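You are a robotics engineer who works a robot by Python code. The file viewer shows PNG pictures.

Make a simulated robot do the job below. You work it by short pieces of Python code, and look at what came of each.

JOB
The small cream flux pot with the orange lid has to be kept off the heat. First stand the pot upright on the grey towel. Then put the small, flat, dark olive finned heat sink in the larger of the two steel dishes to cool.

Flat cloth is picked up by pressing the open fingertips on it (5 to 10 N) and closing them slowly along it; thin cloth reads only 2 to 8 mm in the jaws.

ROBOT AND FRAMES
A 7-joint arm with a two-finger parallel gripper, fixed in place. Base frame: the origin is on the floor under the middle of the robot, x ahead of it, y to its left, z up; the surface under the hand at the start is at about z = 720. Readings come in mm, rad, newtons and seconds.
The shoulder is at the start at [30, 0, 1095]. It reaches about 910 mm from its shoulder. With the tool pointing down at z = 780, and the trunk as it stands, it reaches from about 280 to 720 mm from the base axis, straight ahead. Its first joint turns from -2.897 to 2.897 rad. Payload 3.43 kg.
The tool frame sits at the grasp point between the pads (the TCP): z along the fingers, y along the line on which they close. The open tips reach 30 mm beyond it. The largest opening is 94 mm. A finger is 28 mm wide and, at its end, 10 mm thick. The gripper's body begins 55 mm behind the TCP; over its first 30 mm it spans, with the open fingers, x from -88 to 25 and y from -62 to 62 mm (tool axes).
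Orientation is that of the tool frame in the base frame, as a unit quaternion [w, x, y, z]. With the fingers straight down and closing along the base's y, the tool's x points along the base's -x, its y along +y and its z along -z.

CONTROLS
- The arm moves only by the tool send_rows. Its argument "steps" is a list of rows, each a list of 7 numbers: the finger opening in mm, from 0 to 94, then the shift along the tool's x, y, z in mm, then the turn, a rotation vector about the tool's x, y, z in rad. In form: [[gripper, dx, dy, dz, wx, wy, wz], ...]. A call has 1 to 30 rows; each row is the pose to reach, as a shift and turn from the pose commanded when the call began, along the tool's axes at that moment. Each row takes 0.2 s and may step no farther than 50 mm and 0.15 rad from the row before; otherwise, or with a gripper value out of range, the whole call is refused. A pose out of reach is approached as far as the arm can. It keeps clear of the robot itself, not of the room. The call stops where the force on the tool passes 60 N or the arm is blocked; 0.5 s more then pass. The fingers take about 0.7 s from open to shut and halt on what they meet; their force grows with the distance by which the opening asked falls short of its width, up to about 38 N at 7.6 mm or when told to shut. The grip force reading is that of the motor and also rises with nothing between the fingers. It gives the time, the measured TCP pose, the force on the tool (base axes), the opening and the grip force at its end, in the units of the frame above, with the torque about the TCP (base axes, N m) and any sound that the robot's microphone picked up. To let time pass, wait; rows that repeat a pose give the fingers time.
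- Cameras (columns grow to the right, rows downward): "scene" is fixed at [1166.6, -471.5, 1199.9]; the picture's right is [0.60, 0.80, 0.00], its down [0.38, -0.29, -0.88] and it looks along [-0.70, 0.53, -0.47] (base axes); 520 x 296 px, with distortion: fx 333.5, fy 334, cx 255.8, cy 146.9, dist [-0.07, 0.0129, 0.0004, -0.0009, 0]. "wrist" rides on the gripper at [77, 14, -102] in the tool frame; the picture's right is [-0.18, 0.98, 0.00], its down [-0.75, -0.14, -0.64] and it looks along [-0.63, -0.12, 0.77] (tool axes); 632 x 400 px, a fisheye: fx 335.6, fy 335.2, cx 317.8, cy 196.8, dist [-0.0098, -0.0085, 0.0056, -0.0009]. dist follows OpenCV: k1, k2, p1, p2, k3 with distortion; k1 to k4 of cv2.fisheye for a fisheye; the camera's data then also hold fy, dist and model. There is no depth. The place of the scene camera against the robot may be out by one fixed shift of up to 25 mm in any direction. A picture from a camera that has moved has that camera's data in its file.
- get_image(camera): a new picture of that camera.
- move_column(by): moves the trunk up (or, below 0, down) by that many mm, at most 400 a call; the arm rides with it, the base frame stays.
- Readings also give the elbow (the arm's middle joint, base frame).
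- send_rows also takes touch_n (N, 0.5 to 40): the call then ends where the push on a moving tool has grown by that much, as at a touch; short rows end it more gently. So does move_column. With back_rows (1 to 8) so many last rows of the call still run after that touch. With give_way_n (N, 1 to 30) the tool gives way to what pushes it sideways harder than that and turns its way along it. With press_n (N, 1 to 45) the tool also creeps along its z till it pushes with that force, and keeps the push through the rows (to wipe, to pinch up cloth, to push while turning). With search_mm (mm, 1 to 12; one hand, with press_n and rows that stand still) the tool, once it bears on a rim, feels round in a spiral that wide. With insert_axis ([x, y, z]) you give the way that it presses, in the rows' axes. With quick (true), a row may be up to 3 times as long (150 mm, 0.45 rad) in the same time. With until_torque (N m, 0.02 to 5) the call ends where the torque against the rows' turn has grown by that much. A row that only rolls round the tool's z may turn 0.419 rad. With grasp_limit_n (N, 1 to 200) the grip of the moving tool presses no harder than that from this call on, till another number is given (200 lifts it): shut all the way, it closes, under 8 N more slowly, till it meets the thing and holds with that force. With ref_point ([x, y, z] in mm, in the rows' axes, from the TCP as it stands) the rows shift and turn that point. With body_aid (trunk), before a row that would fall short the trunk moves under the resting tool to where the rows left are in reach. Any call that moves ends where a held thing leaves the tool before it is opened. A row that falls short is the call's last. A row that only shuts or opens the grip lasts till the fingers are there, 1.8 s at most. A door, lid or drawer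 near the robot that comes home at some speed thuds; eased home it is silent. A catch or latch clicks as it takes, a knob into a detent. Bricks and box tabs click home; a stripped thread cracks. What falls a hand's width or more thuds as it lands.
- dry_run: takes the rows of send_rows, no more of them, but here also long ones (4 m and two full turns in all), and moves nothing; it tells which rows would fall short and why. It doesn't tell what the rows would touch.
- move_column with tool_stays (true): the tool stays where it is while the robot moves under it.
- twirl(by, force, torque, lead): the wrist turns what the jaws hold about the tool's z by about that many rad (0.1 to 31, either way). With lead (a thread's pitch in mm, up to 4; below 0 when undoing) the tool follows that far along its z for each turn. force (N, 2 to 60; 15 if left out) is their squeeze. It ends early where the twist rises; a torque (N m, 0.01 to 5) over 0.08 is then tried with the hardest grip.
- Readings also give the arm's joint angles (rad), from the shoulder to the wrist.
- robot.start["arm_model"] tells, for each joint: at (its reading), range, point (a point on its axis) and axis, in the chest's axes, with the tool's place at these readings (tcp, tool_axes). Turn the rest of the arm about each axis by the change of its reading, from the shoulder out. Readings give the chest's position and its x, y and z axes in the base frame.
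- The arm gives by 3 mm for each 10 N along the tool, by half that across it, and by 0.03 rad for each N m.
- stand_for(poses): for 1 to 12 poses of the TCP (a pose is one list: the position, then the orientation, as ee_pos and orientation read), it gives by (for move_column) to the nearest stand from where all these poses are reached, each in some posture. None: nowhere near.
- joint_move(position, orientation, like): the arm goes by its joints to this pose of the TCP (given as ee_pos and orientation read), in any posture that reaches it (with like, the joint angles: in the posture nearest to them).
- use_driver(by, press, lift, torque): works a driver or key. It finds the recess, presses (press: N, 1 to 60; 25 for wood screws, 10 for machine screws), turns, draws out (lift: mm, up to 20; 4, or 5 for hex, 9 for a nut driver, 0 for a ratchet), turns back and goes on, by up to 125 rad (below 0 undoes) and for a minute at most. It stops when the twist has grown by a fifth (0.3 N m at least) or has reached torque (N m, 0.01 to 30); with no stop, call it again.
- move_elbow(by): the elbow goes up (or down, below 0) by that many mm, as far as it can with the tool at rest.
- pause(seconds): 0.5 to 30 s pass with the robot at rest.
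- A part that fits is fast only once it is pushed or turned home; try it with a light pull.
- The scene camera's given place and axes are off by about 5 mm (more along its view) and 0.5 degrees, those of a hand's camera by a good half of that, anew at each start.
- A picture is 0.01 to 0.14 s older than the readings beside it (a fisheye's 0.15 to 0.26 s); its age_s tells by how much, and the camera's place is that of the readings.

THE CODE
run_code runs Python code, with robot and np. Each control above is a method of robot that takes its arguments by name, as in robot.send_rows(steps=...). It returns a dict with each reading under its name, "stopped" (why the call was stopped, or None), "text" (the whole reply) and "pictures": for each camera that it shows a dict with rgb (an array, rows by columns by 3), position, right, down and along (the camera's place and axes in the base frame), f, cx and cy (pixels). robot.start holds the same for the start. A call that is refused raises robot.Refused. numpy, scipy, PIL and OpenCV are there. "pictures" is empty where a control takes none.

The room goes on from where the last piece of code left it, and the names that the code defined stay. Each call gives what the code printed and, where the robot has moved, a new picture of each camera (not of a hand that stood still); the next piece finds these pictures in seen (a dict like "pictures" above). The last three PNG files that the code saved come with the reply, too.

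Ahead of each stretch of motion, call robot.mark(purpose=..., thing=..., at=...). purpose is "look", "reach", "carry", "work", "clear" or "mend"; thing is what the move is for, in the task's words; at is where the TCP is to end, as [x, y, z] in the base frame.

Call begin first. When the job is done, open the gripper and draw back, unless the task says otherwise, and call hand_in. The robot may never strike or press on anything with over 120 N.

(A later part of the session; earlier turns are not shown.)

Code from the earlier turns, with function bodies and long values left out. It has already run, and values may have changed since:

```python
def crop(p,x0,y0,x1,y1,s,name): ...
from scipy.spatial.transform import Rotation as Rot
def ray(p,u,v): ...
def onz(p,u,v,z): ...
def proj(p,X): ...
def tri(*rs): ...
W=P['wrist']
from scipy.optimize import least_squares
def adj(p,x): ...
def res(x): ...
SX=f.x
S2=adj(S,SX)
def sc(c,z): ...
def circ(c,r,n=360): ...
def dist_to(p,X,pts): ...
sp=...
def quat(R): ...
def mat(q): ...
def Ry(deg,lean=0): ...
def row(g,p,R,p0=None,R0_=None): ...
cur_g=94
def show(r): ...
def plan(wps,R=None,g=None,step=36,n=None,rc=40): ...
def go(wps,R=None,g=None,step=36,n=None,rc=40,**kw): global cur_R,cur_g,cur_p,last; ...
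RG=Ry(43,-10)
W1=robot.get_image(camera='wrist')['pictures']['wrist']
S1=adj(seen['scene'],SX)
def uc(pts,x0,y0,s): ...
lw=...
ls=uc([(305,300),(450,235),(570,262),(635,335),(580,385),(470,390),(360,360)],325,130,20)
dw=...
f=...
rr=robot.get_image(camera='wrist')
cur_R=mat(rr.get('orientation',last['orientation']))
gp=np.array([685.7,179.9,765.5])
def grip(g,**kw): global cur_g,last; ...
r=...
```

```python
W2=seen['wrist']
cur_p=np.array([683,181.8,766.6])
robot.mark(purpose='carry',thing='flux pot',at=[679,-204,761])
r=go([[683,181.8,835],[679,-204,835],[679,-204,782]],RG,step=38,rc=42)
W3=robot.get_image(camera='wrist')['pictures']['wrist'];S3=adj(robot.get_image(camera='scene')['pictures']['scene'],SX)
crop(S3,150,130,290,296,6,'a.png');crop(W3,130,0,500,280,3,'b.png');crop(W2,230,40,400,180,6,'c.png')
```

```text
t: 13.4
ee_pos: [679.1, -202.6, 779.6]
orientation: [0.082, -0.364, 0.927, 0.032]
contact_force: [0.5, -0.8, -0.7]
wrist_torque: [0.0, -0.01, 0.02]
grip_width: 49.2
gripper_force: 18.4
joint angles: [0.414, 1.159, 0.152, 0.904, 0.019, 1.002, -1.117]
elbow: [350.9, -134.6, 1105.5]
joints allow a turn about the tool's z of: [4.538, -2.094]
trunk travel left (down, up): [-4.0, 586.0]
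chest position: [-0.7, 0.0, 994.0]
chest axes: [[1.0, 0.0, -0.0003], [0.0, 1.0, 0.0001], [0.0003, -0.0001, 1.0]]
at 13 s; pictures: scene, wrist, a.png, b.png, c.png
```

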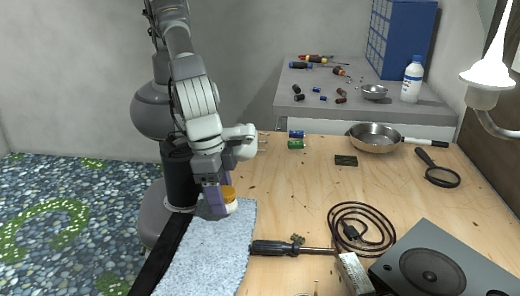

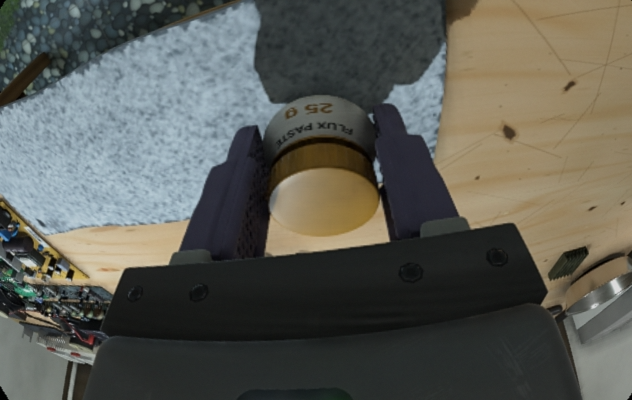

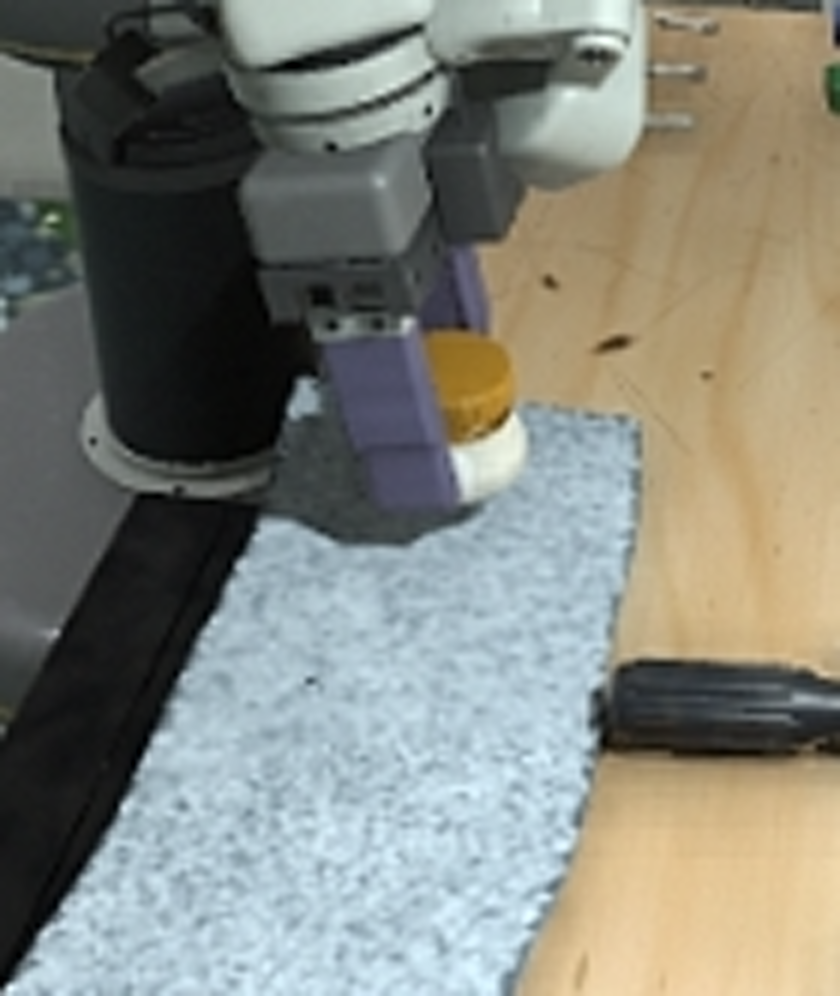

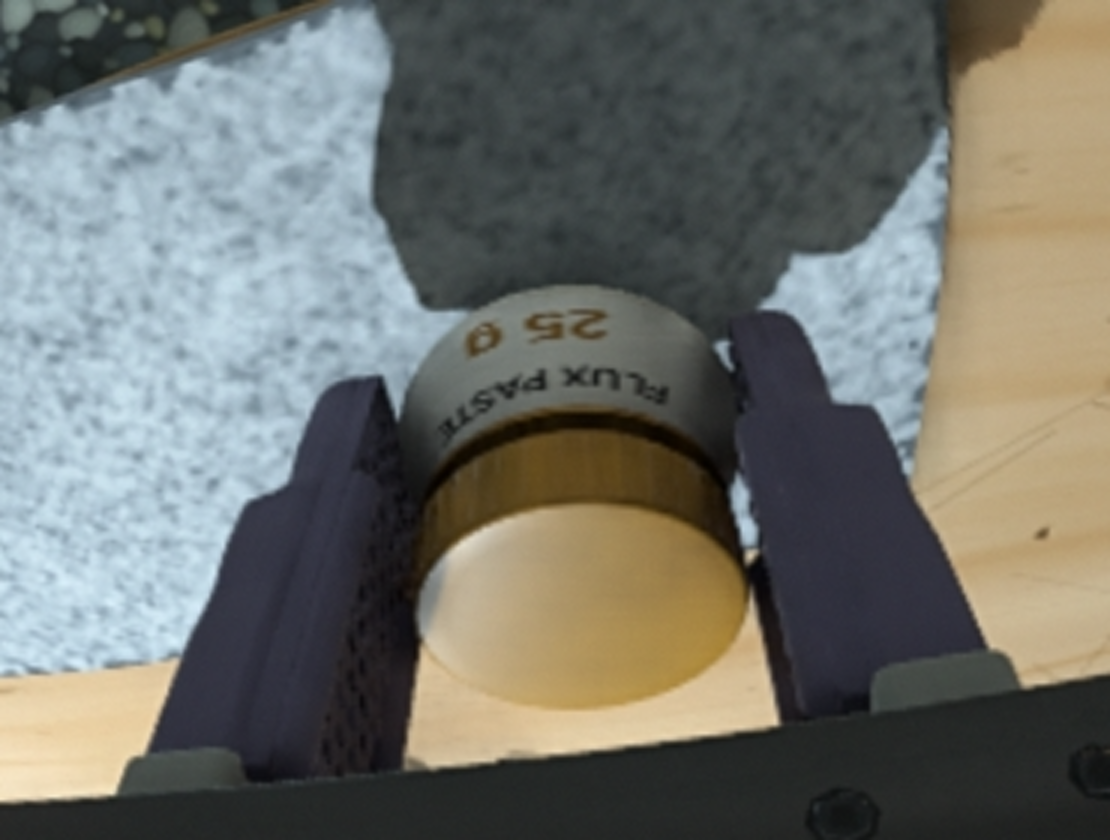

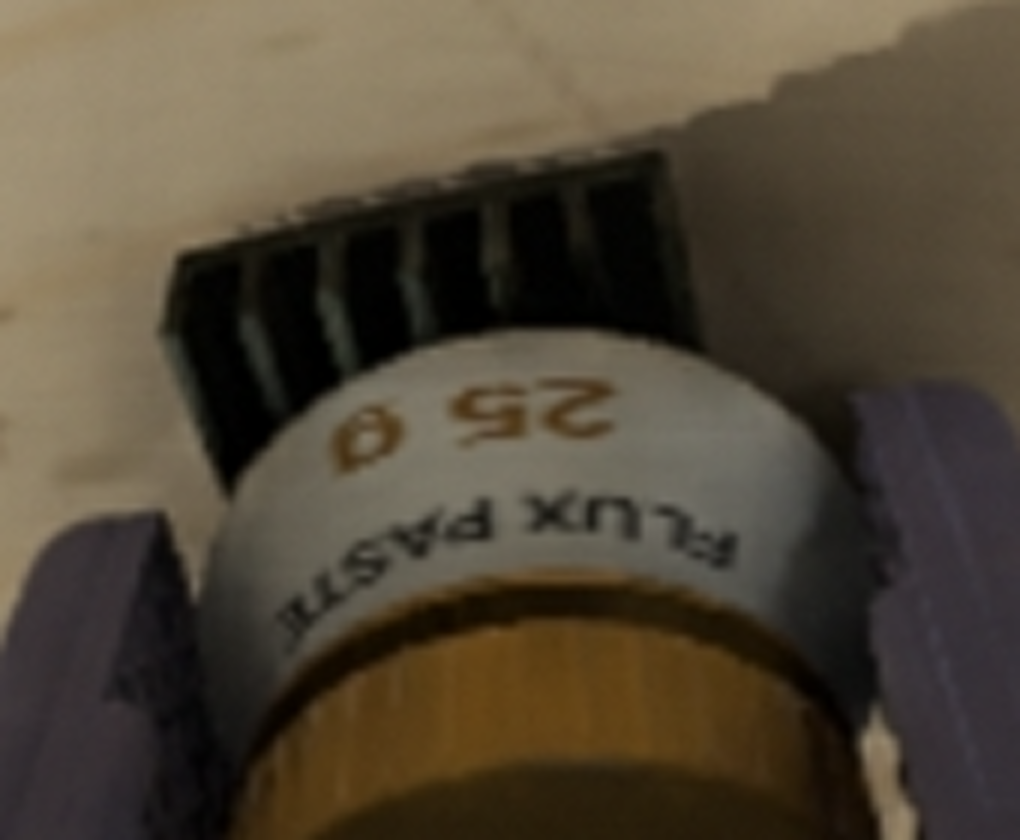

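```python
for z in (724,730):
  for c in uc([(945,200),(915,480),(0,680),(170,660),(100,95),(320,12)],130,0,3): X=onz(W3,*c,z);print(X,round(X[0]+X[1]),round(X[0]-X[1]))
robot.mark(purpose='carry',thing='flux pot',at=[679,-204,761])
rows=[row(0,cur_p+[0,0,-d],cur_R) for d in np.r_[4,8,np.arange(10.5,31,2.5)]]
r=robot.send_rows(steps=rows,touch_n=2.5);show(r);last=r
```

```text
[ 624.  -162.3  724. ] 462 786
[ 673.  -119.7  724. ] 553 793
[ 848.  -274.8  724. ] 573 1123
[ 811.  -233.1  724. ] 578 1044
[ 676.3 -286.4  724. ] 390 963
[ 649.9 -260.5  724. ] 389 910
[ 623.  -166.3  730. ] 457 789
[ 669.9 -125.5  730. ] 544 795
[ 837.5 -274.   730. ] 563 1112
[ 802.1 -234.1  730. ] 568 1036
[ 673.1 -285.1  730. ] 388 958
[ 647.8 -260.3  730. ] 387 908
t: 15.9
ee_pos: [680.1, -204.5, 760.6]
orientation: [0.082, -0.364, 0.927, 0.032]
contact_force: [-0.4, -0.4, 1.4]
wrist_torque: [0.01, -0.02, 0.01]
grip_width: 49.2
gripper_force: 18.2
joint angles: [0.414, 1.203, 0.152, 0.878, 0.017, 0.986, -1.122]
elbow: [354.7, -136.5, 1089.2]
joints allow a turn about the tool's z of: [4.538, -2.094]
trunk travel left (down, up): [-4.0, 586.0]
chest position: [-0.8, 0.0, 994.0]
chest axes: [[1.0, 0.0, -0.0002], [0.0, 1.0, 0.0001], [0.0002, -0.0001, 1.0]]
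stopped in row 10: the force on the tool changed by as much as was asked; the commanded pose now lies on the row's line, as far along as the tool got
at 16 s; pictures: scene, wrist
```

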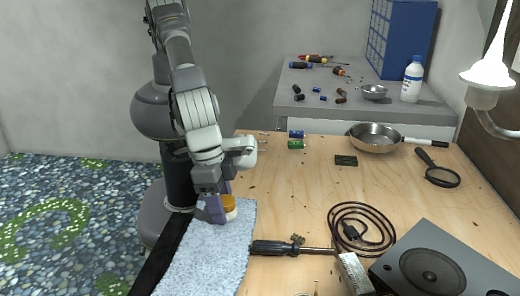

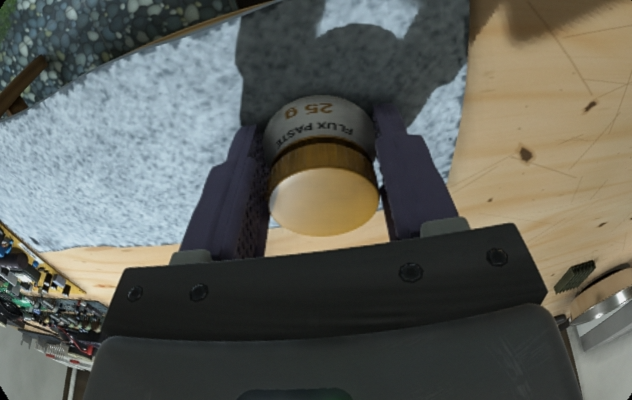

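```python
cur_p=np.array([679,-204,760.6])
for lean in (-5,-8,-10):
  for p in ([669,316,754],[669,316,815],[678,322,815]):
    print(lean,p,robot.dry_run(steps=[row(60,p,Ry(45,lean))])['text'][:100])
robot.mark(purpose='clear',thing='flux pot',at=[677,-206,825])
r=grip(70)
RS=Ry(45,-10)
gs=np.array([690.6-3.4,184-3.4,753.5]);pre=gs-38*RS[:,2]
if r['grip_width']>62:
    rows,p,R,g=plan([[676,-207,850],[680,175,835],pre],RS,70,step=38,rc=35)
    print(len(rows))
    robot.mark(purpose='reach',thing='heat sink',at=pre.tolist())
    r=go([[676,-207,850],[680,175,835],pre],RS,70,step=38,rc=35)
    W4=robot.get_image(camera='wrist')['pictures']['wrist'];S4=adj(robot.get_image(camera='scene')['pictures']['scene'],SX)
    crop(S4,170,170,290,260,7,'a.png');crop(W4,250,30,380,160,7,'b.png')
```

```text
-5 [669, 316, 754] every row is in reach
-5 [669, 316, 815] every row is in reach
-5 [678, 322, 815] every row is in reach
-8 [669, 316, 754] every row is in reach
-8 [669, 316, 815] every row is in reach
-8 [678, 322, 815] every row is in reach
-10 [669, 316, 754] every row is in reach
-10 [669, 316, 815] every row is in reach
-10 [678, 322, 815] every row is in reach
t: 16.9
ee_pos: [679.7, -203.9, 758.1]
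orientation: [0.082, -0.364, 0.927, 0.032]
contact_force: [-0.5, 0.4, 0.1]
mean force: [-0.04, -0.06, 0.48]
wrist_torque: [-0.02, -0.01, 0.01]
grip_width: 70.0
gripper_force: 0.1
joint angles: [0.414, 1.203, 0.152, 0.881, 0.017, 0.984, -1.122]
elbow: [354.7, -136.5, 1089.2]
joints allow a turn about the tool's z of: [4.538, -2.094]
trunk travel left (down, up): [-4.0, 586.0]
chest position: [-0.7, 0.0, 994.0]
chest axes: [[1.0, 0.0, -0.0003], [0.0, 1.0, 0.0001], [0.0003, -0.0001, 1.0]]
20
t: 21.3
ee_pos: [683.5, 174.6, 789.7]
orientation: [0.082, -0.38, 0.921, 0.032]
contact_force: [-0.5, -0.6, -0.2]
wrist_torque: [-0.05, -0.02, 0.04]
grip_width: 70.0
gripper_force: 0.1
joint angles: [-0.175, 1.08, 0.124, 1.038, -0.023, 0.874, -0.545]
elbow: [362.8, 61.9, 1131.9]
joints allow a turn about the tool's z of: [4.014, -2.793]
trunk travel left (down, up): [-4.0, 586.0]
chest position: [-0.7, 0.2, 994.0]
chest axes: [[1.0, 0.0, -0.0003], [0.0, 1.0, -0.0001], [0.0003, 0.0001, 1.0]]
at 21 s; pictures: scene, wrist, a.png, b.png
```

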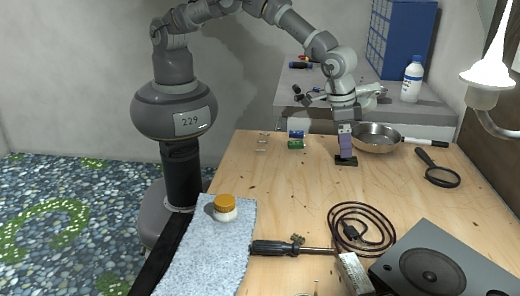

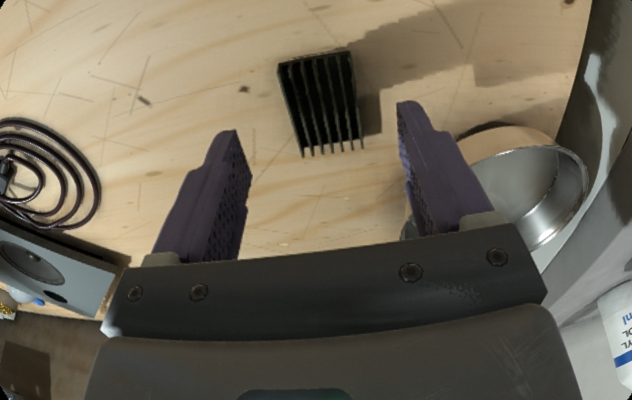

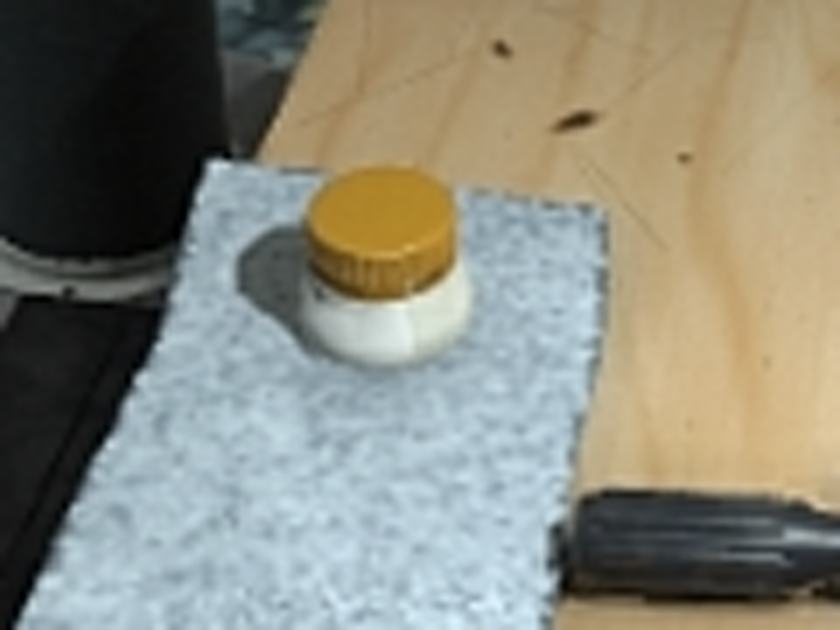

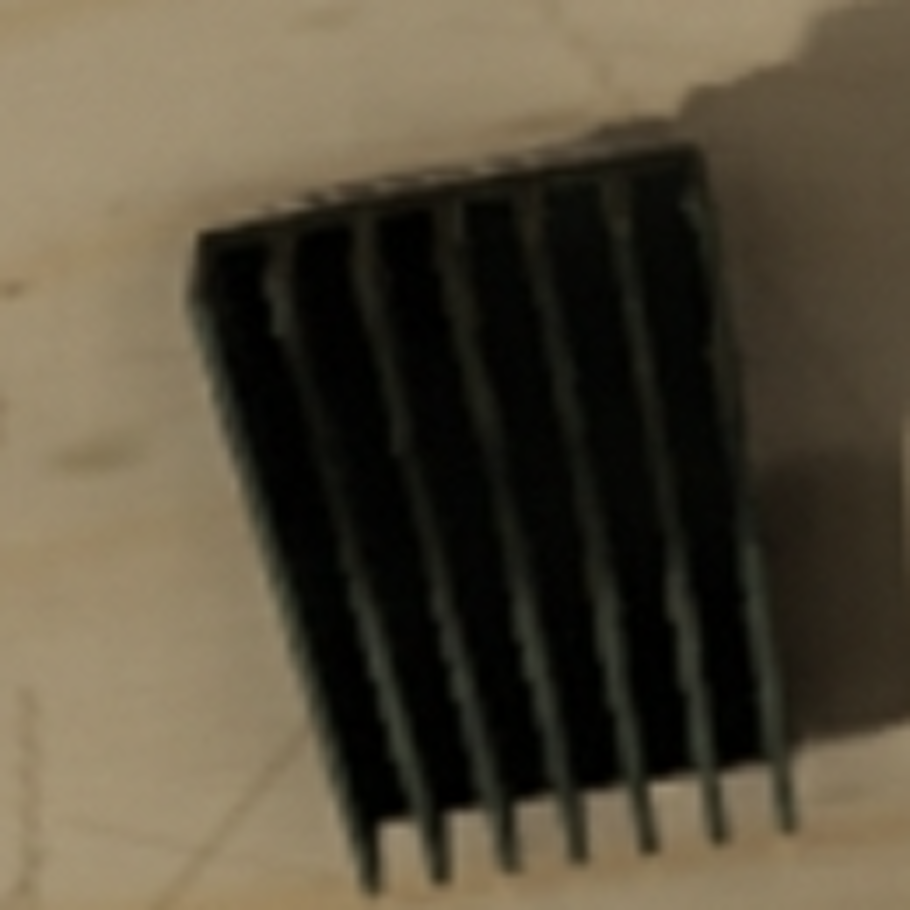

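```python
cs=uc([(201,234),(699,144),(189,298),(707,207),(366,896),(797,831)],250,30,7)
def box(x,z0=720):
    cx,cy,a,L,Wd,H=x;u=np.array([np.cos(a),np.sin(a),0]);v=np.array([-np.sin(a),np.cos(a),0]);c=np.array([cx,cy,z0]);h=np.array([0,0,H])
    return np.array([c-u*L/2-v*Wd/2,c-u*L/2+v*Wd/2,c-u*L/2-v*Wd/2+h,c-u*L/2+v*Wd/2+h,c+u*L/2-v*Wd/2+h,c+u*L/2+v*Wd/2+h])
f=least_squares(lambda x:(proj(W4,box(x))-cs).ravel(),[690,184,.78,60,37,11]);print(f.x,np.degrees(f.x[2]),f.fun)
print(W4['position'],last['ee_pos'],np.array(last['ee_pos'])+mat(last['orientation'])@[77,14,-102])
for a,b,c in zip(uc([(152,222),(548,133),(75,415)],250,10,7),uc([(178,256),(664,149),(95,465)],230,40,6),uc([(201,234),(699,144),(98,457)],250,30,7)):
    print(tri(ray(W1,*a),ray(W2,*b),ray(W4,*c)))
print(tri(ray(W,263,181),ray(W3,508.5,132)),tri(ray(W,257,153),ray(W3,569,86)))
AM=robot.start['arm_model']
def fk(r):
    q=np.array(r['joint angles'])-AM['at'];X=np.array(AM['tcp'],float)
    for i in range(6,-1,-1):
        p=np.array(AM['point'][i]);X=p+Rot.from_rotvec(np.array(AM['axis'][i])*q[i]).apply(X-p)
    return np.array(r['chest position'])+np.array(r['chest axes']).T@X
print(fk(last),cur_p,fk(robot.start))
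```

```text
[687.7 183.2   0.8  58.5  36.2  10.1] 44.81794590010943 [-0.3 -0.1 -0.5  0.2  0.   0.1  0.7 -0.1  0.3 -0.  -0.3 -0. ]
[606.5 118.1 874.9] [683.5, 174.6, 789.7] [607.  118.7 876.6]
(array([687.5, 152.1, 705.3]), [np.float64(1.0997448839755424), np.float64(0.34858964153211486), np.float64(1.2255723792313586)])
(array([658.2, 179.3, 708.6]), [np.float64(1.6264882392056512), np.float64(0.7953794616527929), np.float64(0.8736454370991222)])
(array([711.7, 155.7, 703.8]), [np.float64(1.0426406274157367), np.float64(0.617445610935507), np.float64(1.45214156729668)])
(array([628.7, -88.2, 717.2]), [np.float64(1.0774884696376597), np.float64(1.0774884696377844)]) (array([576.8, -82.3, 717.8]), [np.float64(0.7587317688801775), np.float64(0.7587317688802556)])
[682.9 175.  790.2] [682.5 175.9 790.9] [ 416.4   39.3 1027. ]
at 21 s; pictures: none, as the robot has not moved
```

```python
RS=Ry(45,-6);gs=np.array([686.3,181.8,752.3])
robot.mark(purpose='reach',thing='heat sink',at=gs.tolist())
r=go([gs],RS,g=56,n=8,touch_n=4)
print(fk(r))
if not r['stopped'] and r['contact_force'][2]<3:
    r=grip(0,grasp_limit_n=20)
W5=robot.get_image(camera='wrist')['pictures']['wrist'];S5=adj(robot.get_image(camera='scene')['pictures']['scene'],SX)
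crop(S5,320,125,380,180,14,'a.png');crop(W5,210,50,430,250,4,'b.png')
```

```text
t: 23.5
ee_pos: [687.9, 181.5, 752.1]
orientation: [0.051, -0.382, 0.922, 0.021]
contact_force: [0.0, 0.2, 0.5]
wrist_torque: [0.0, 0.05, -0.01]
grip_width: 55.1
gripper_force: 0.6
joint angles: [-0.211, 1.203, 0.098, 0.895, -0.044, 0.951, -0.518]
elbow: [376.5, 78.1, 1092.7]
joints allow a turn about the tool's z of: [3.84, -2.793]
trunk travel left (down, up): [-4.0, 586.0]
chest position: [-0.7, 0.1, 994.0]
chest axes: [[1.0, 0.0, -0.0003], [0.0, 1.0, 0.0], [0.0003, 0.0, 1.0]]
[686.8 180.8 750.9]
t: 25.1
ee_pos: [687.9, 181.5, 752.2]
orientation: [0.051, -0.382, 0.922, 0.02]
contact_force: [0.3, 0.4, 2.4]
mean force: [0.17, 0.01, 0.49]
wrist_torque: [-0.03, -0.06, 0.04]
grip_width: 37.2
gripper_force: 17.9
joint angles: [-0.211, 1.203, 0.098, 0.895, -0.044, 0.951, -0.518]
elbow: [376.5, 78.1, 1092.7]
joints allow a turn about the tool's z of: [3.84, -2.793]
trunk travel left (down, up): [-4.0, 586.0]
chest position: [-0.7, 0.2, 994.0]
chest axes: [[1.0, 0.0, -0.0002], [0.0, 1.0, 0.0], [0.0002, 0.0, 1.0]]
at 25 s; pictures: scene, wrist, a.png, b.png
```

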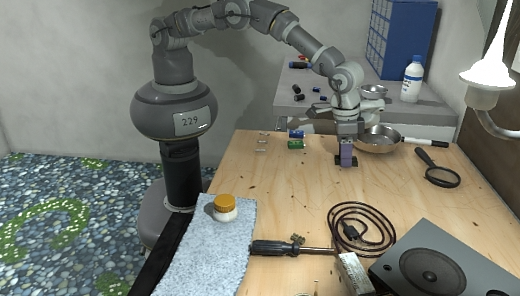

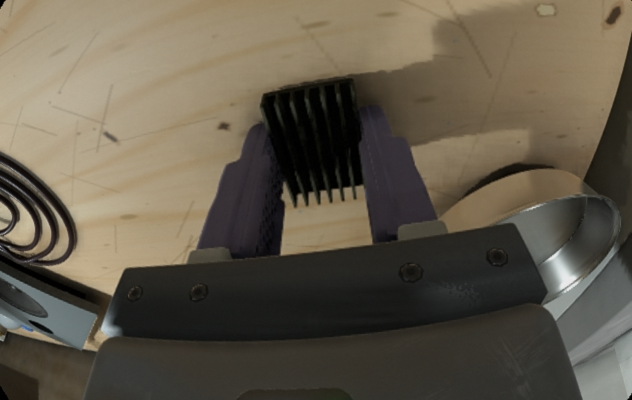

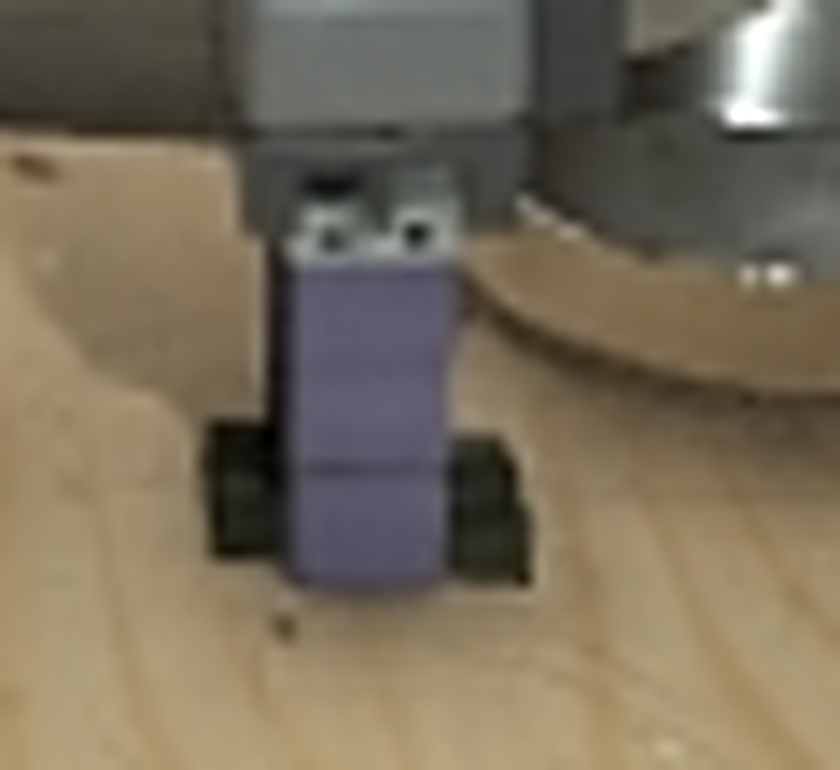

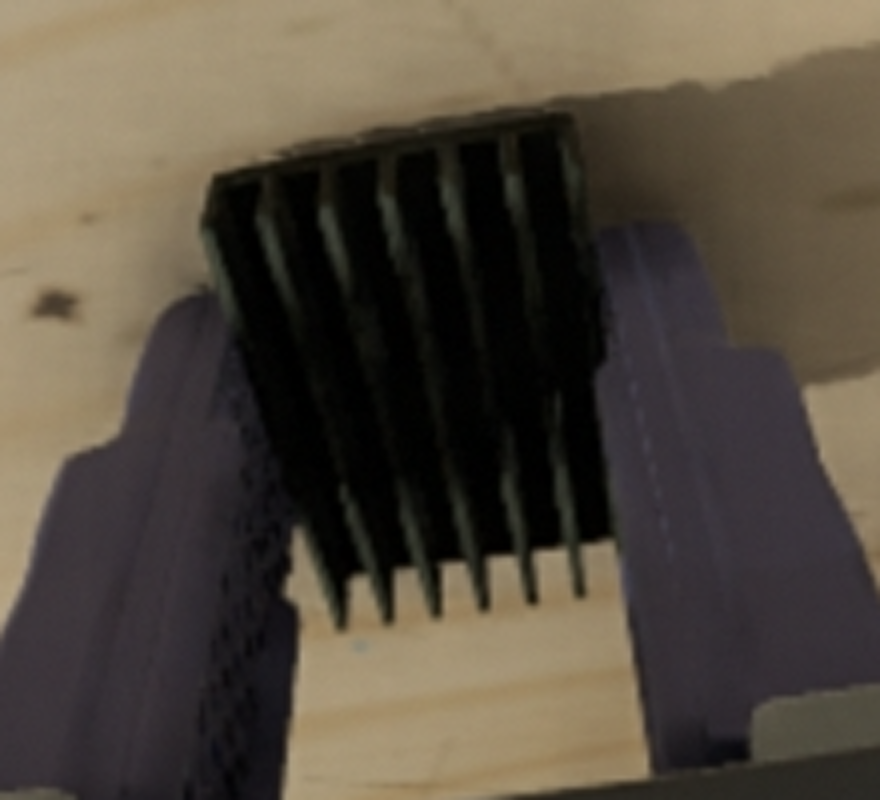

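```python
print('bottle front',onz(S2,1228/3,306/3,800),'small dish',onz(S2,1122/3,295/3,800))
robot.mark(purpose='carry',thing='heat sink',at=[671,318,755])
r=go([[686.3,181.8,822],[671,318,822],[671,318,790]],RS,step=26,rc=28)
W6=robot.get_image(camera='wrist')['pictures']['wrist'];S6=adj(robot.get_image(camera='scene')['pictures']['scene'],SX)
crop(S6,310,40,450,180,7,'a.png');crop(W6,130,0,632,280,2.5,'b.png')
```

```text
bottle front [647.8 548.4 800. ] small dish [555.1 481.7 800. ]
t: 28.2
ee_pos: [672.5, 317.3, 788.5]
orientation: [0.051, -0.382, 0.922, 0.021]
contact_force: [-0.1, -0.2, 0.2]
wrist_torque: [-0.03, -0.02, -0.02]
grip_width: 37.2
gripper_force: 18.0
joint angles: [-0.426, 1.311, 0.089, 0.548, -0.052, 1.18, -0.323]
elbow: [360.6, 150.5, 1053.7]
joints allow a turn about the tool's z of: [3.491, -2.793]
trunk travel left (down, up): [-4.0, 586.0]
chest position: [-0.7, 0.3, 994.0]
chest axes: [[1.0, 0.0, -0.0003], [0.0, 1.0, -0.0002], [0.0003, 0.0002, 1.0]]
at 28 s; pictures: scene, wrist, a.png, b.png
```

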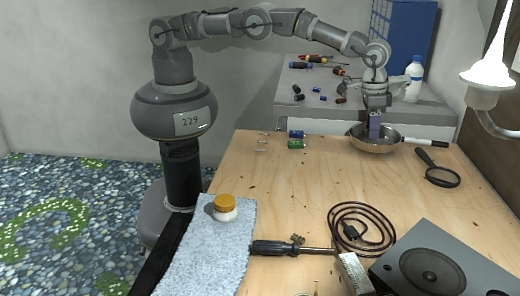

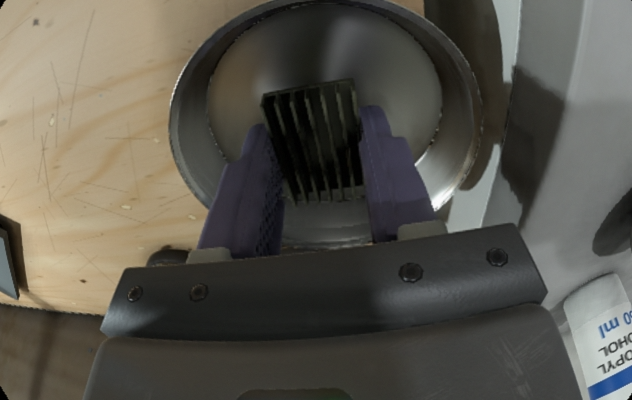

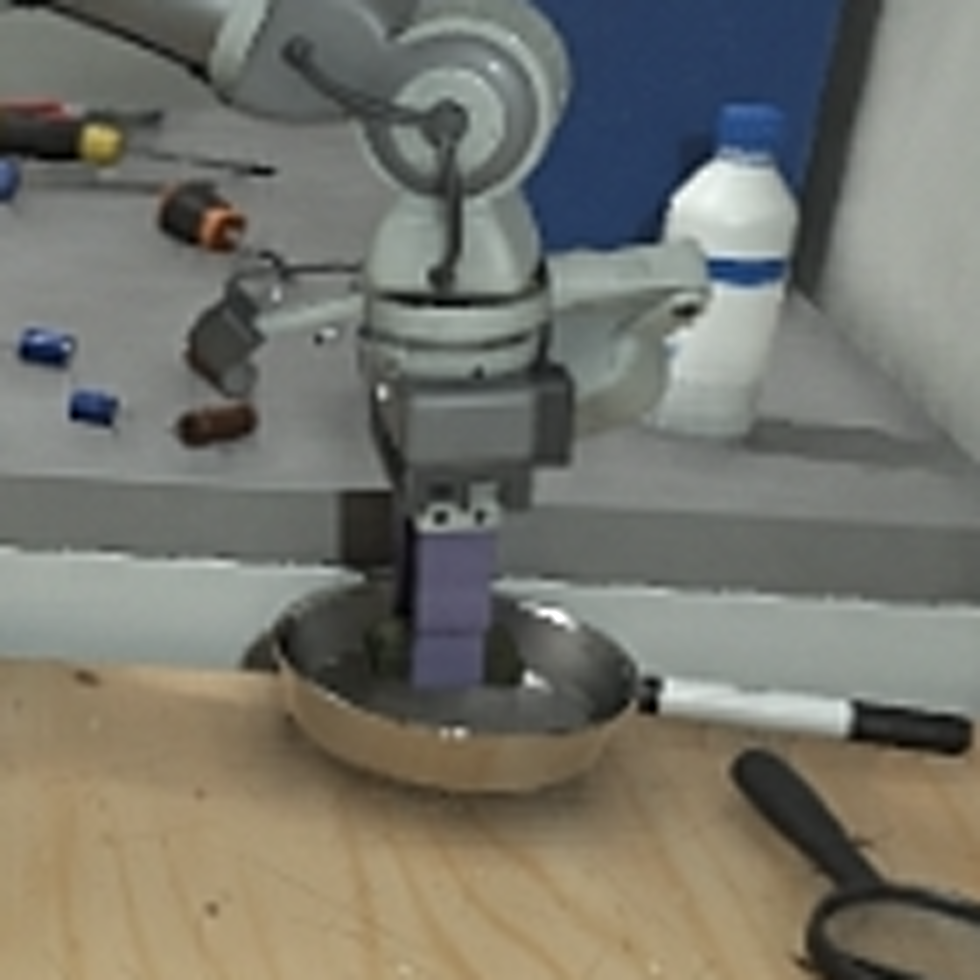

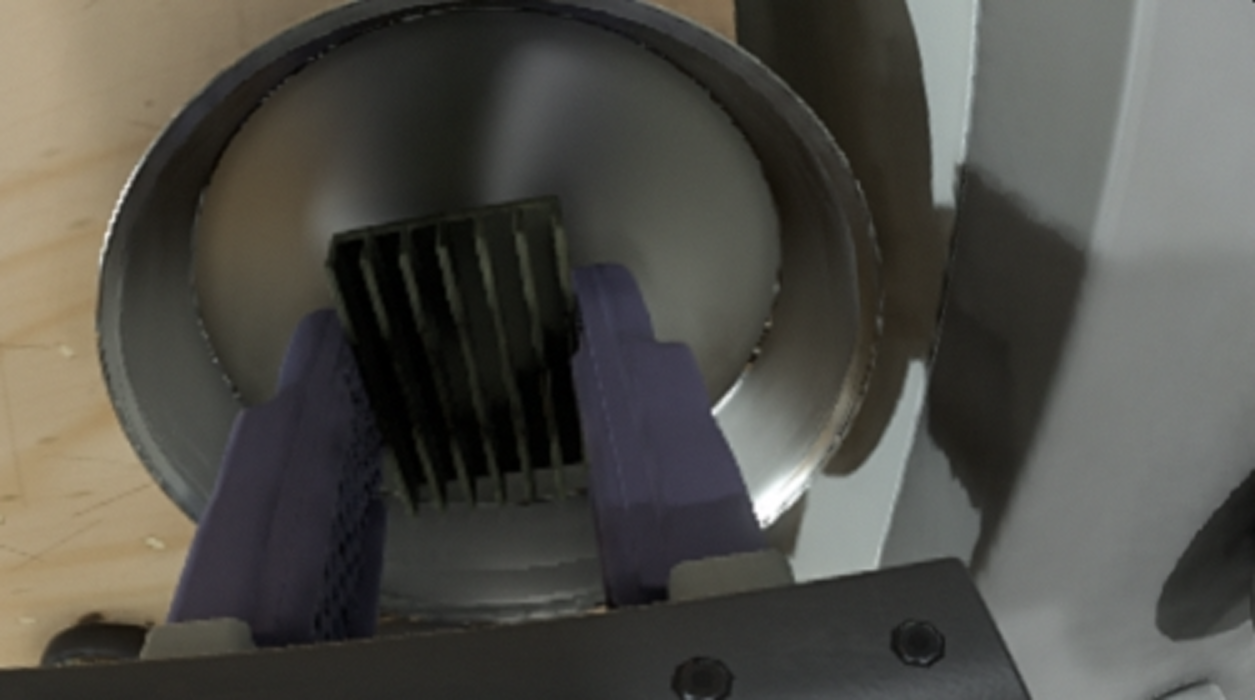

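```python
for c in uc([(1135,20),(1090,260),(1000,520)],130,0,2.5): X=onz(W6,*c,800);print('gap to cabinet',((672-318)-(X[0]-X[1]))/1.414)
for c in uc([(193,260),(780,250),(490,10)],130,0,2.5): print('floor',onz(W6,*c,723))
rows=[row(0,cur_p+[0,0,-d],cur_R) for d in np.r_[5,10,15,20,24,np.arange(27,42,2.)]]
d=robot.dry_run(steps=rows)['text'];print(d)
robot.mark(purpose='carry',thing='heat sink',at=[671,318,755])
if 'every row' in d:
    r=robot.send_rows(steps=rows,touch_n=2.5);show(r);last=r;print(fk(r))
```

```text
gap to cabinet 89.11585955276938
gap to cabinet 89.21906694395531
gap to cabinet 88.33427185042292
floor [703.7 267.1 723. ]
floor [628.8 373.  723. ]
floor [624.2 290.5 723. ]
every row is in reach
t: 30.1
ee_pos: [671.6, 316.9, 767.1]
orientation: [0.051, -0.382, 0.922, 0.021]
contact_force: [-0.3, -0.1, 0.5]
wrist_torque: [0.02, -0.03, -0.01]
grip_width: 37.2
gripper_force: 18.1
joint angles: [-0.428, 1.347, 0.087, 0.543, -0.054, 1.148, -0.323]
elbow: [359.1, 154.5, 1039.3]
joints allow a turn about the tool's z of: [3.491, -2.793]
trunk travel left (down, up): [-4.0, 586.0]
chest position: [-0.6, 0.3, 994.0]
chest axes: [[1.0, 0.0, -0.0004], [0.0, 1.0, -0.0002], [0.0004, 0.0002, 1.0]]
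stopped in row 7: the force on the tool changed by as much as was asked; the commanded pose now lies on the row's line, as far along as the tool got
[670.4 318.2 765.4]
at 30 s; pictures: scene, wrist
```

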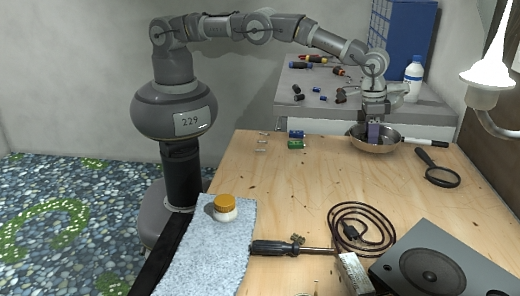

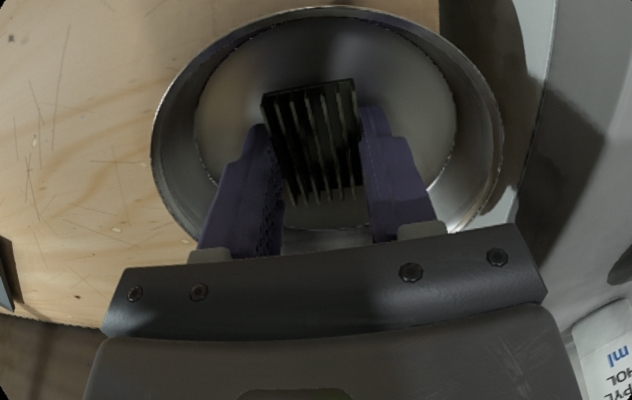

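```python
W7=robot.get_image(camera='wrist')['pictures']['wrist']
f1=uc([(598,422),(620,465),(630,520),(622,580),(598,635),(555,688),(520,718),(135,755),(97,705)],370,0,4)
f6=uc([(193,260),(203,190),(262,102),(320,50),(490,10),(640,45),(720,110),(780,250),(768,325),(745,375),(215,360),(235,392)],130,0,2.5)
f=least_squares(lambda x:np.r_[dist_to(W1,circ(x[:3],x[3],6000),f1),dist_to(W6,circ(x[:3],x[3],6000),f6)],[673,323,728,62],diff_step=1e-3);print('floor',f.x,f.fun)
r6=uc([(97,320),(110,220),(165,128),(260,48),(740,42),(830,132),(883,290),(860,400),(800,497),(130,440),(190,520)],130,0,2.5)
f=least_squares(lambda x:np.r_[dist_to(W1,circ(x[:3],x[3],6000),dw),dist_to(W6,circ(x[:3],x[3],6000),r6)],[673,323,760,72],diff_step=1e-3);print('rim',f.x,f.fun)
crop(W7,130,0,530,280,3,'a.png');crop(robot.get_image(camera='scene')['pictures']['scene'],330,80,430,170,10,'b.png')
r=robot.pause(seconds=0.8);show(r)
```

```text
floor [676.6 326.6 726.9  64.7] [1.8 2.  1.4 0.5 0.2 0.3 0.2 0.5 0.2 0.6 0.7 0.4 1.7 0.4 0.1 0.6 1.1 0.9
 1.3 0.2 0.3]
rim [675.3 325.9 759.2  75.2] [1.2 0.8 0.2 0.9 1.6 2.  1.3 2.9 2.8 0.4 0.  2.5 0.1 0.6 0.3 1.1 0.2 0.7
 3.1 1.7 0.7 0.6 0.5 0.7 0.2]
t: 30.9
ee_pos: [671.8, 317.0, 767.2]
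orientation: [0.051, -0.382, 0.922, 0.021]
contact_force: [-0.2, 0.2, 1.5]
mean force: [-0.06, -0.03, -0.57]
wrist_torque: [0.02, 0.02, -0.02]
grip_width: 37.2
gripper_force: 17.6
joint angles: [-0.428, 1.347, 0.087, 0.541, -0.054, 1.15, -0.323]
elbow: [359.4, 151.8, 1040.0]
trunk travel left (down, up): [-4.0, 586.0]
chest position: [-0.7, 0.2, 994.0]
chest axes: [[1.0, 0.0, -0.0003], [0.0, 1.0, -0.0001], [0.0003, 0.0001, 1.0]]
at 31 s; pictures: scene, wrist, a.png, b.png
```

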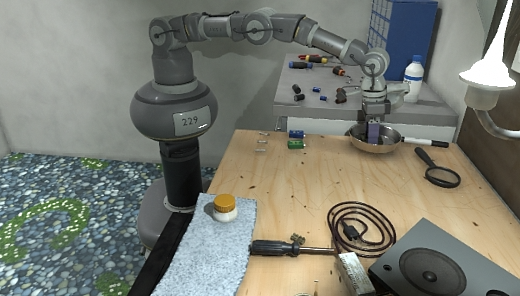

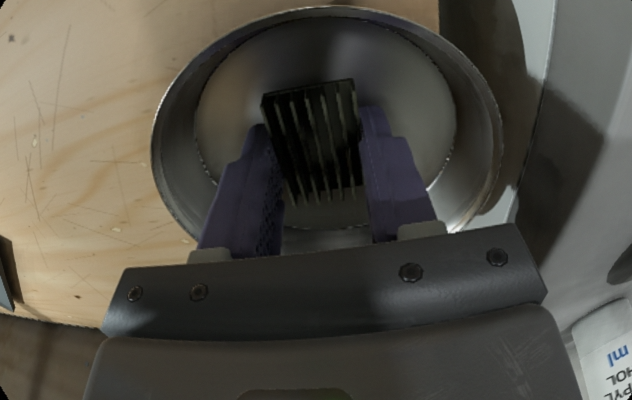

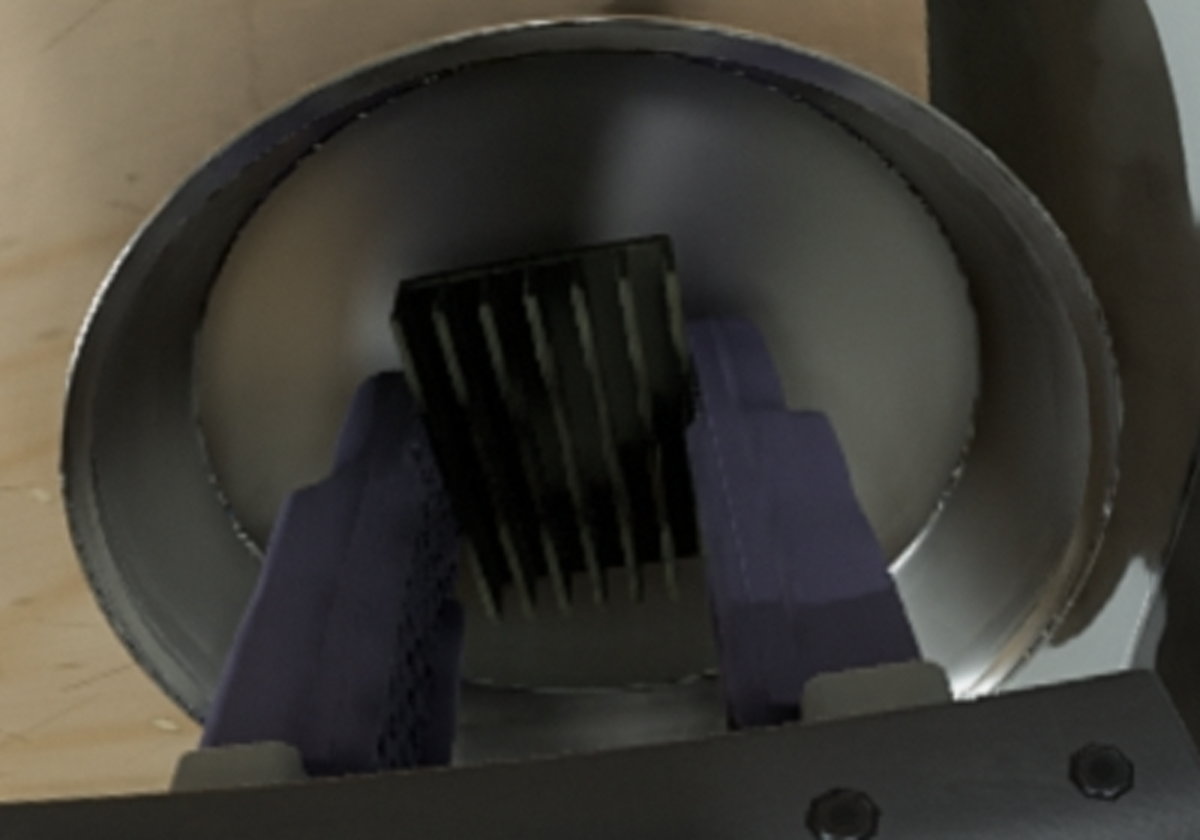

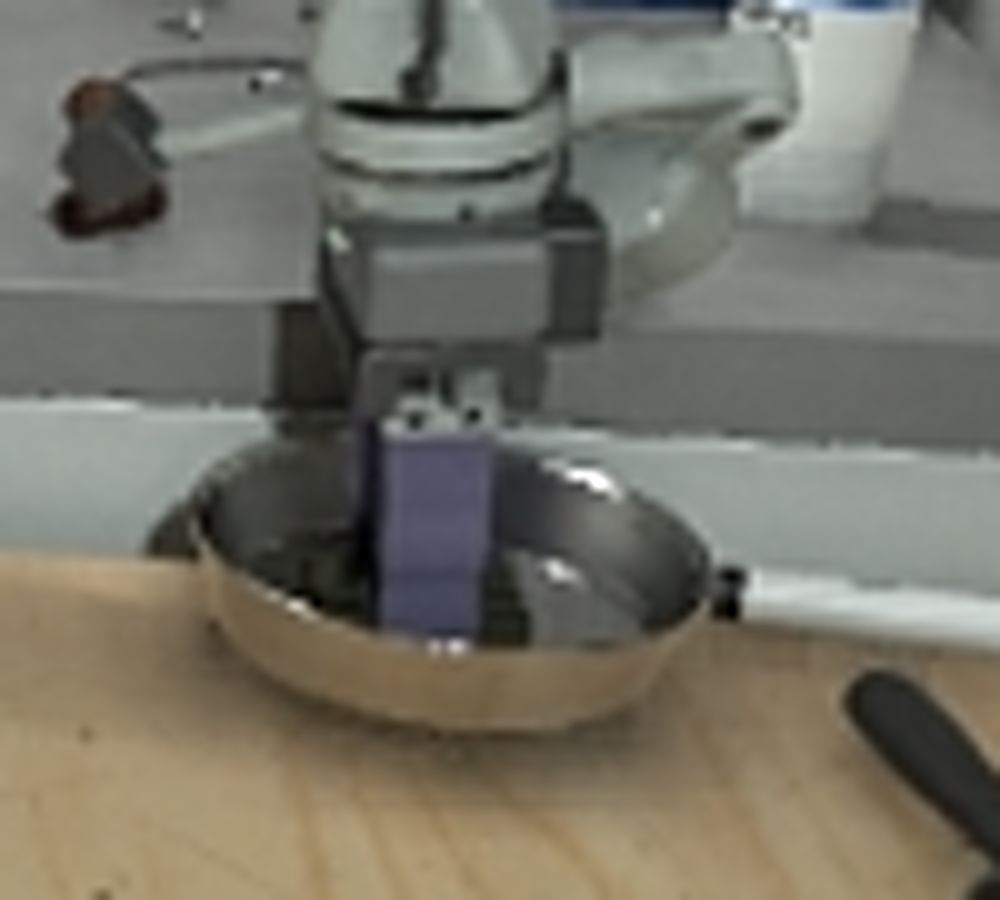

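```python
cur_p=np.array([671,318,766.5])
rows=[row(0,cur_p+[0,0,-d],cur_R) for d in np.arange(1.5,18.1,1.5)]
robot.mark(purpose='carry',thing='heat sink',at=[671,318,757])
r=robot.send_rows(steps=rows,touch_n=4.5);show(r);last=r;print(fk(r))
crop(robot.get_image(camera='wrist')['pictures']['wrist'],130,0,530,280,3,'a.png')
```

```text
t: 32.0
ee_pos: [672.1, 317.1, 767.0]
orientation: [0.051, -0.382, 0.922, 0.02]
contact_force: [0.9, -0.4, 1.1]
wrist_torque: [0.01, -0.03, 0.01]
grip_width: 37.2
gripper_force: 17.9
joint angles: [-0.428, 1.353, 0.087, 0.532, -0.054, 1.154, -0.323]
elbow: [361.0, 156.5, 1037.7]
joints allow a turn about the tool's z of: [3.491, -2.793]
trunk travel left (down, up): [-4.0, 586.0]
chest position: [-0.8, 0.2, 994.0]
chest axes: [[1.0, 0.0, -0.0002], [0.0, 1.0, -0.0001], [0.0002, 0.0001, 1.0]]
stopped in row 3: the force on the tool changed by as much as was asked; the commanded pose now lies on the row's line, as far along as the tool got
[670.7 318.  765. ]
at 32 s; pictures: scene, wrist, a.png
```

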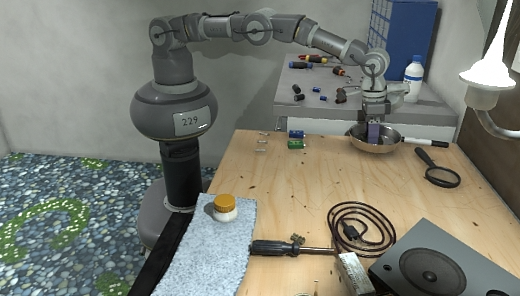

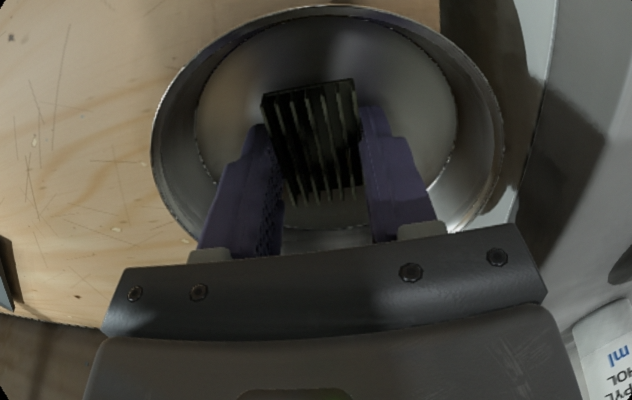

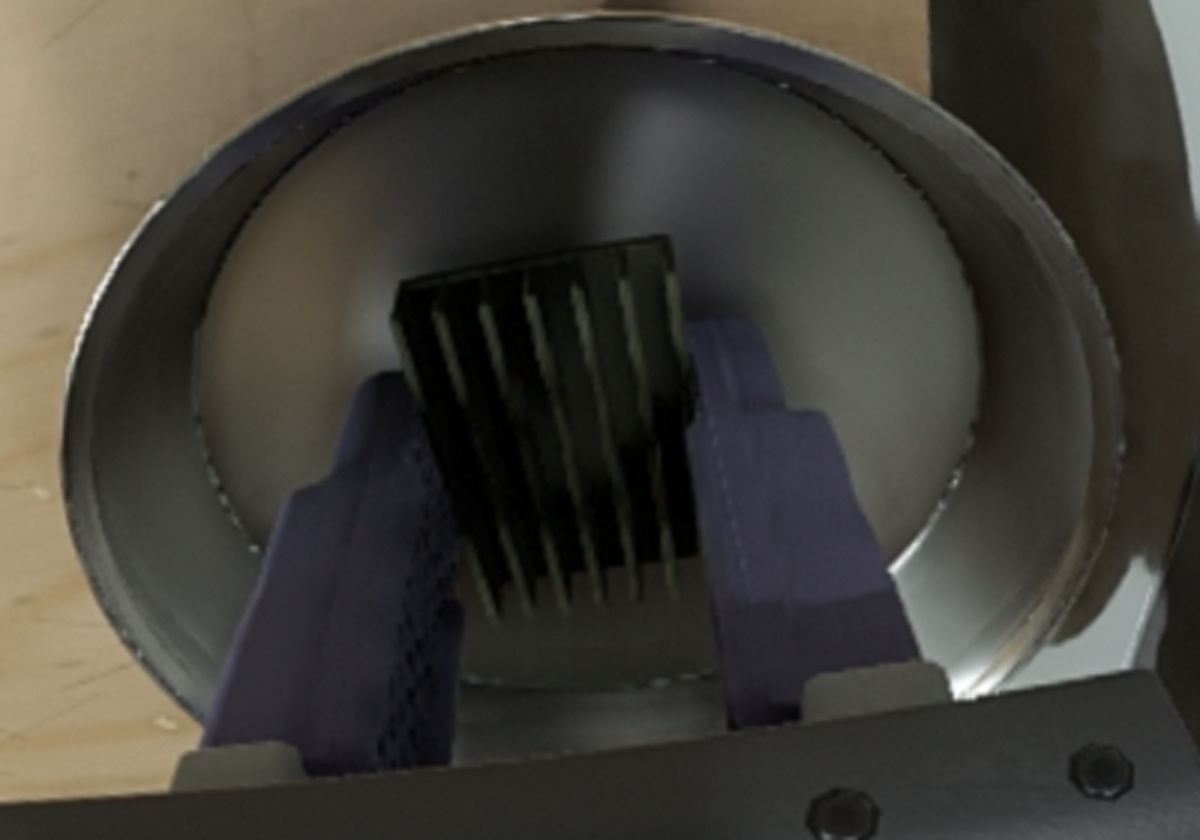

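```python
f7=uc([(193,380),(230,250),(320,147),(435,78),(600,50),(775,88),(915,195),(978,380),(958,472),(900,558),(690,678),(520,690),(245,540),(212,478)],130,0,3)
fs=uc([(368,528),(420,512),(520,512),(600,533),(672,578)],310,70,8)
f=least_squares(lambda x:np.r_[dist_to(W7,circ(x[:3],x[3],6000),f7),3*dist_to(S2,circ(x[:3],x[3],6000),fs)],[673,323,732,62],diff_step=1e-3);print('floor',f.x,f.fun)
for z in (724,728,732,736):
    f=least_squares(lambda x:dist_to(W7,circ([x[0],x[1],z],x[2],6000),f7),[673,323,62],diff_step=1e-3);print(z,f.x)
r7=uc([(62,450),(85,330),(160,205),(300,95),(450,38),(610,17),(800,50),(930,125),(1040,240),(1122,420),(1100,550),(1030,660),(100,600),(195,715)],130,0,3)
f=least_squares(lambda x:np.r_[dist_to(W7,circ(x[:3],x[3],6000),r7),3*dist_to(S2,circ(x[:3],x[3],6000),sp)],[673,323,760,74],diff_step=1e-3);print('rim',f.x)
```

```text
floor [675.3 325.4 730.3  63.7] [0.7 0.2 1.  0.3 0.1 0.2 0.4 0.2 0.5 0.3 0.3 0.4 0.5 0.3 1.1 0.3 0.7 0.6
 0.3]
724 [679.1 328.4  66.8]
728 [676.7 326.5  64.8]
732 [674.2 324.6  62.8]
736 [672.  322.8  60.9]
rim [674.3 324.1 761.7  73.5]
at 32 s; pictures: none, as the robot has not moved
```

```python
cur_p=np.array([671,318,766.])
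robot.mark(purpose='clear',thing='heat sink',at=[645,288,895])
r=grip(58)
if r['grip_width']>50:
    r=go([[668,315,830],[645,288,895]],RS,step=32)
crop(robot.get_image(camera='wrist')['pictures']['wrist'],180,0,480,260,3,'a.png')
crop(robot.get_image(camera='scene')['pictures']['scene'],0,0,520,296,3,'b.png')
```

```text
t: 32.8
ee_pos: [671.9, 316.5, 766.9]
orientation: [0.05, -0.382, 0.922, 0.021]
contact_force: [-0.5, -0.5, 0.4]
mean force: [-0.09, -0.31, 1.25]
wrist_torque: [-0.01, 0.08, 0.05]
grip_width: 58.2
gripper_force: 0.1
joint angles: [-0.428, 1.351, 0.087, 0.536, -0.054, 1.154, -0.325]
elbow: [359.9, 151.6, 1038.2]
joints allow a turn about the tool's z of: [3.491, -2.793]
trunk travel left (down, up): [-4.0, 586.0]
chest position: [-0.7, 0.1, 994.0]
chest axes: [[1.0, 0.0, -0.0002], [0.0, 1.0, 0.0], [0.0002, 0.0, 1.0]]
t: 34.7
ee_pos: [646.2, 289.0, 895.3]
orientation: [0.051, -0.382, 0.922, 0.02]
contact_force: [0.4, 0.1, 0.7]
wrist_torque: [0.0, 0.01, -0.01]
grip_width: 58.0
gripper_force: 0.1
joint angles: [-0.387, 0.997, 0.096, 0.871, -0.047, 1.171, -0.333]
elbow: [330.4, 127.1, 1160.2]
joints allow a turn about the tool's z of: [3.665, -2.967]
trunk travel left (down, up): [-4.0, 586.0]
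chest position: [-0.7, 0.2, 994.0]
chest axes: [[1.0, 0.0, -0.0003], [0.0, 1.0, -0.0001], [0.0003, 0.0001, 1.0]]
at 35 s; pictures: scene, wrist, a.png, b.png
```

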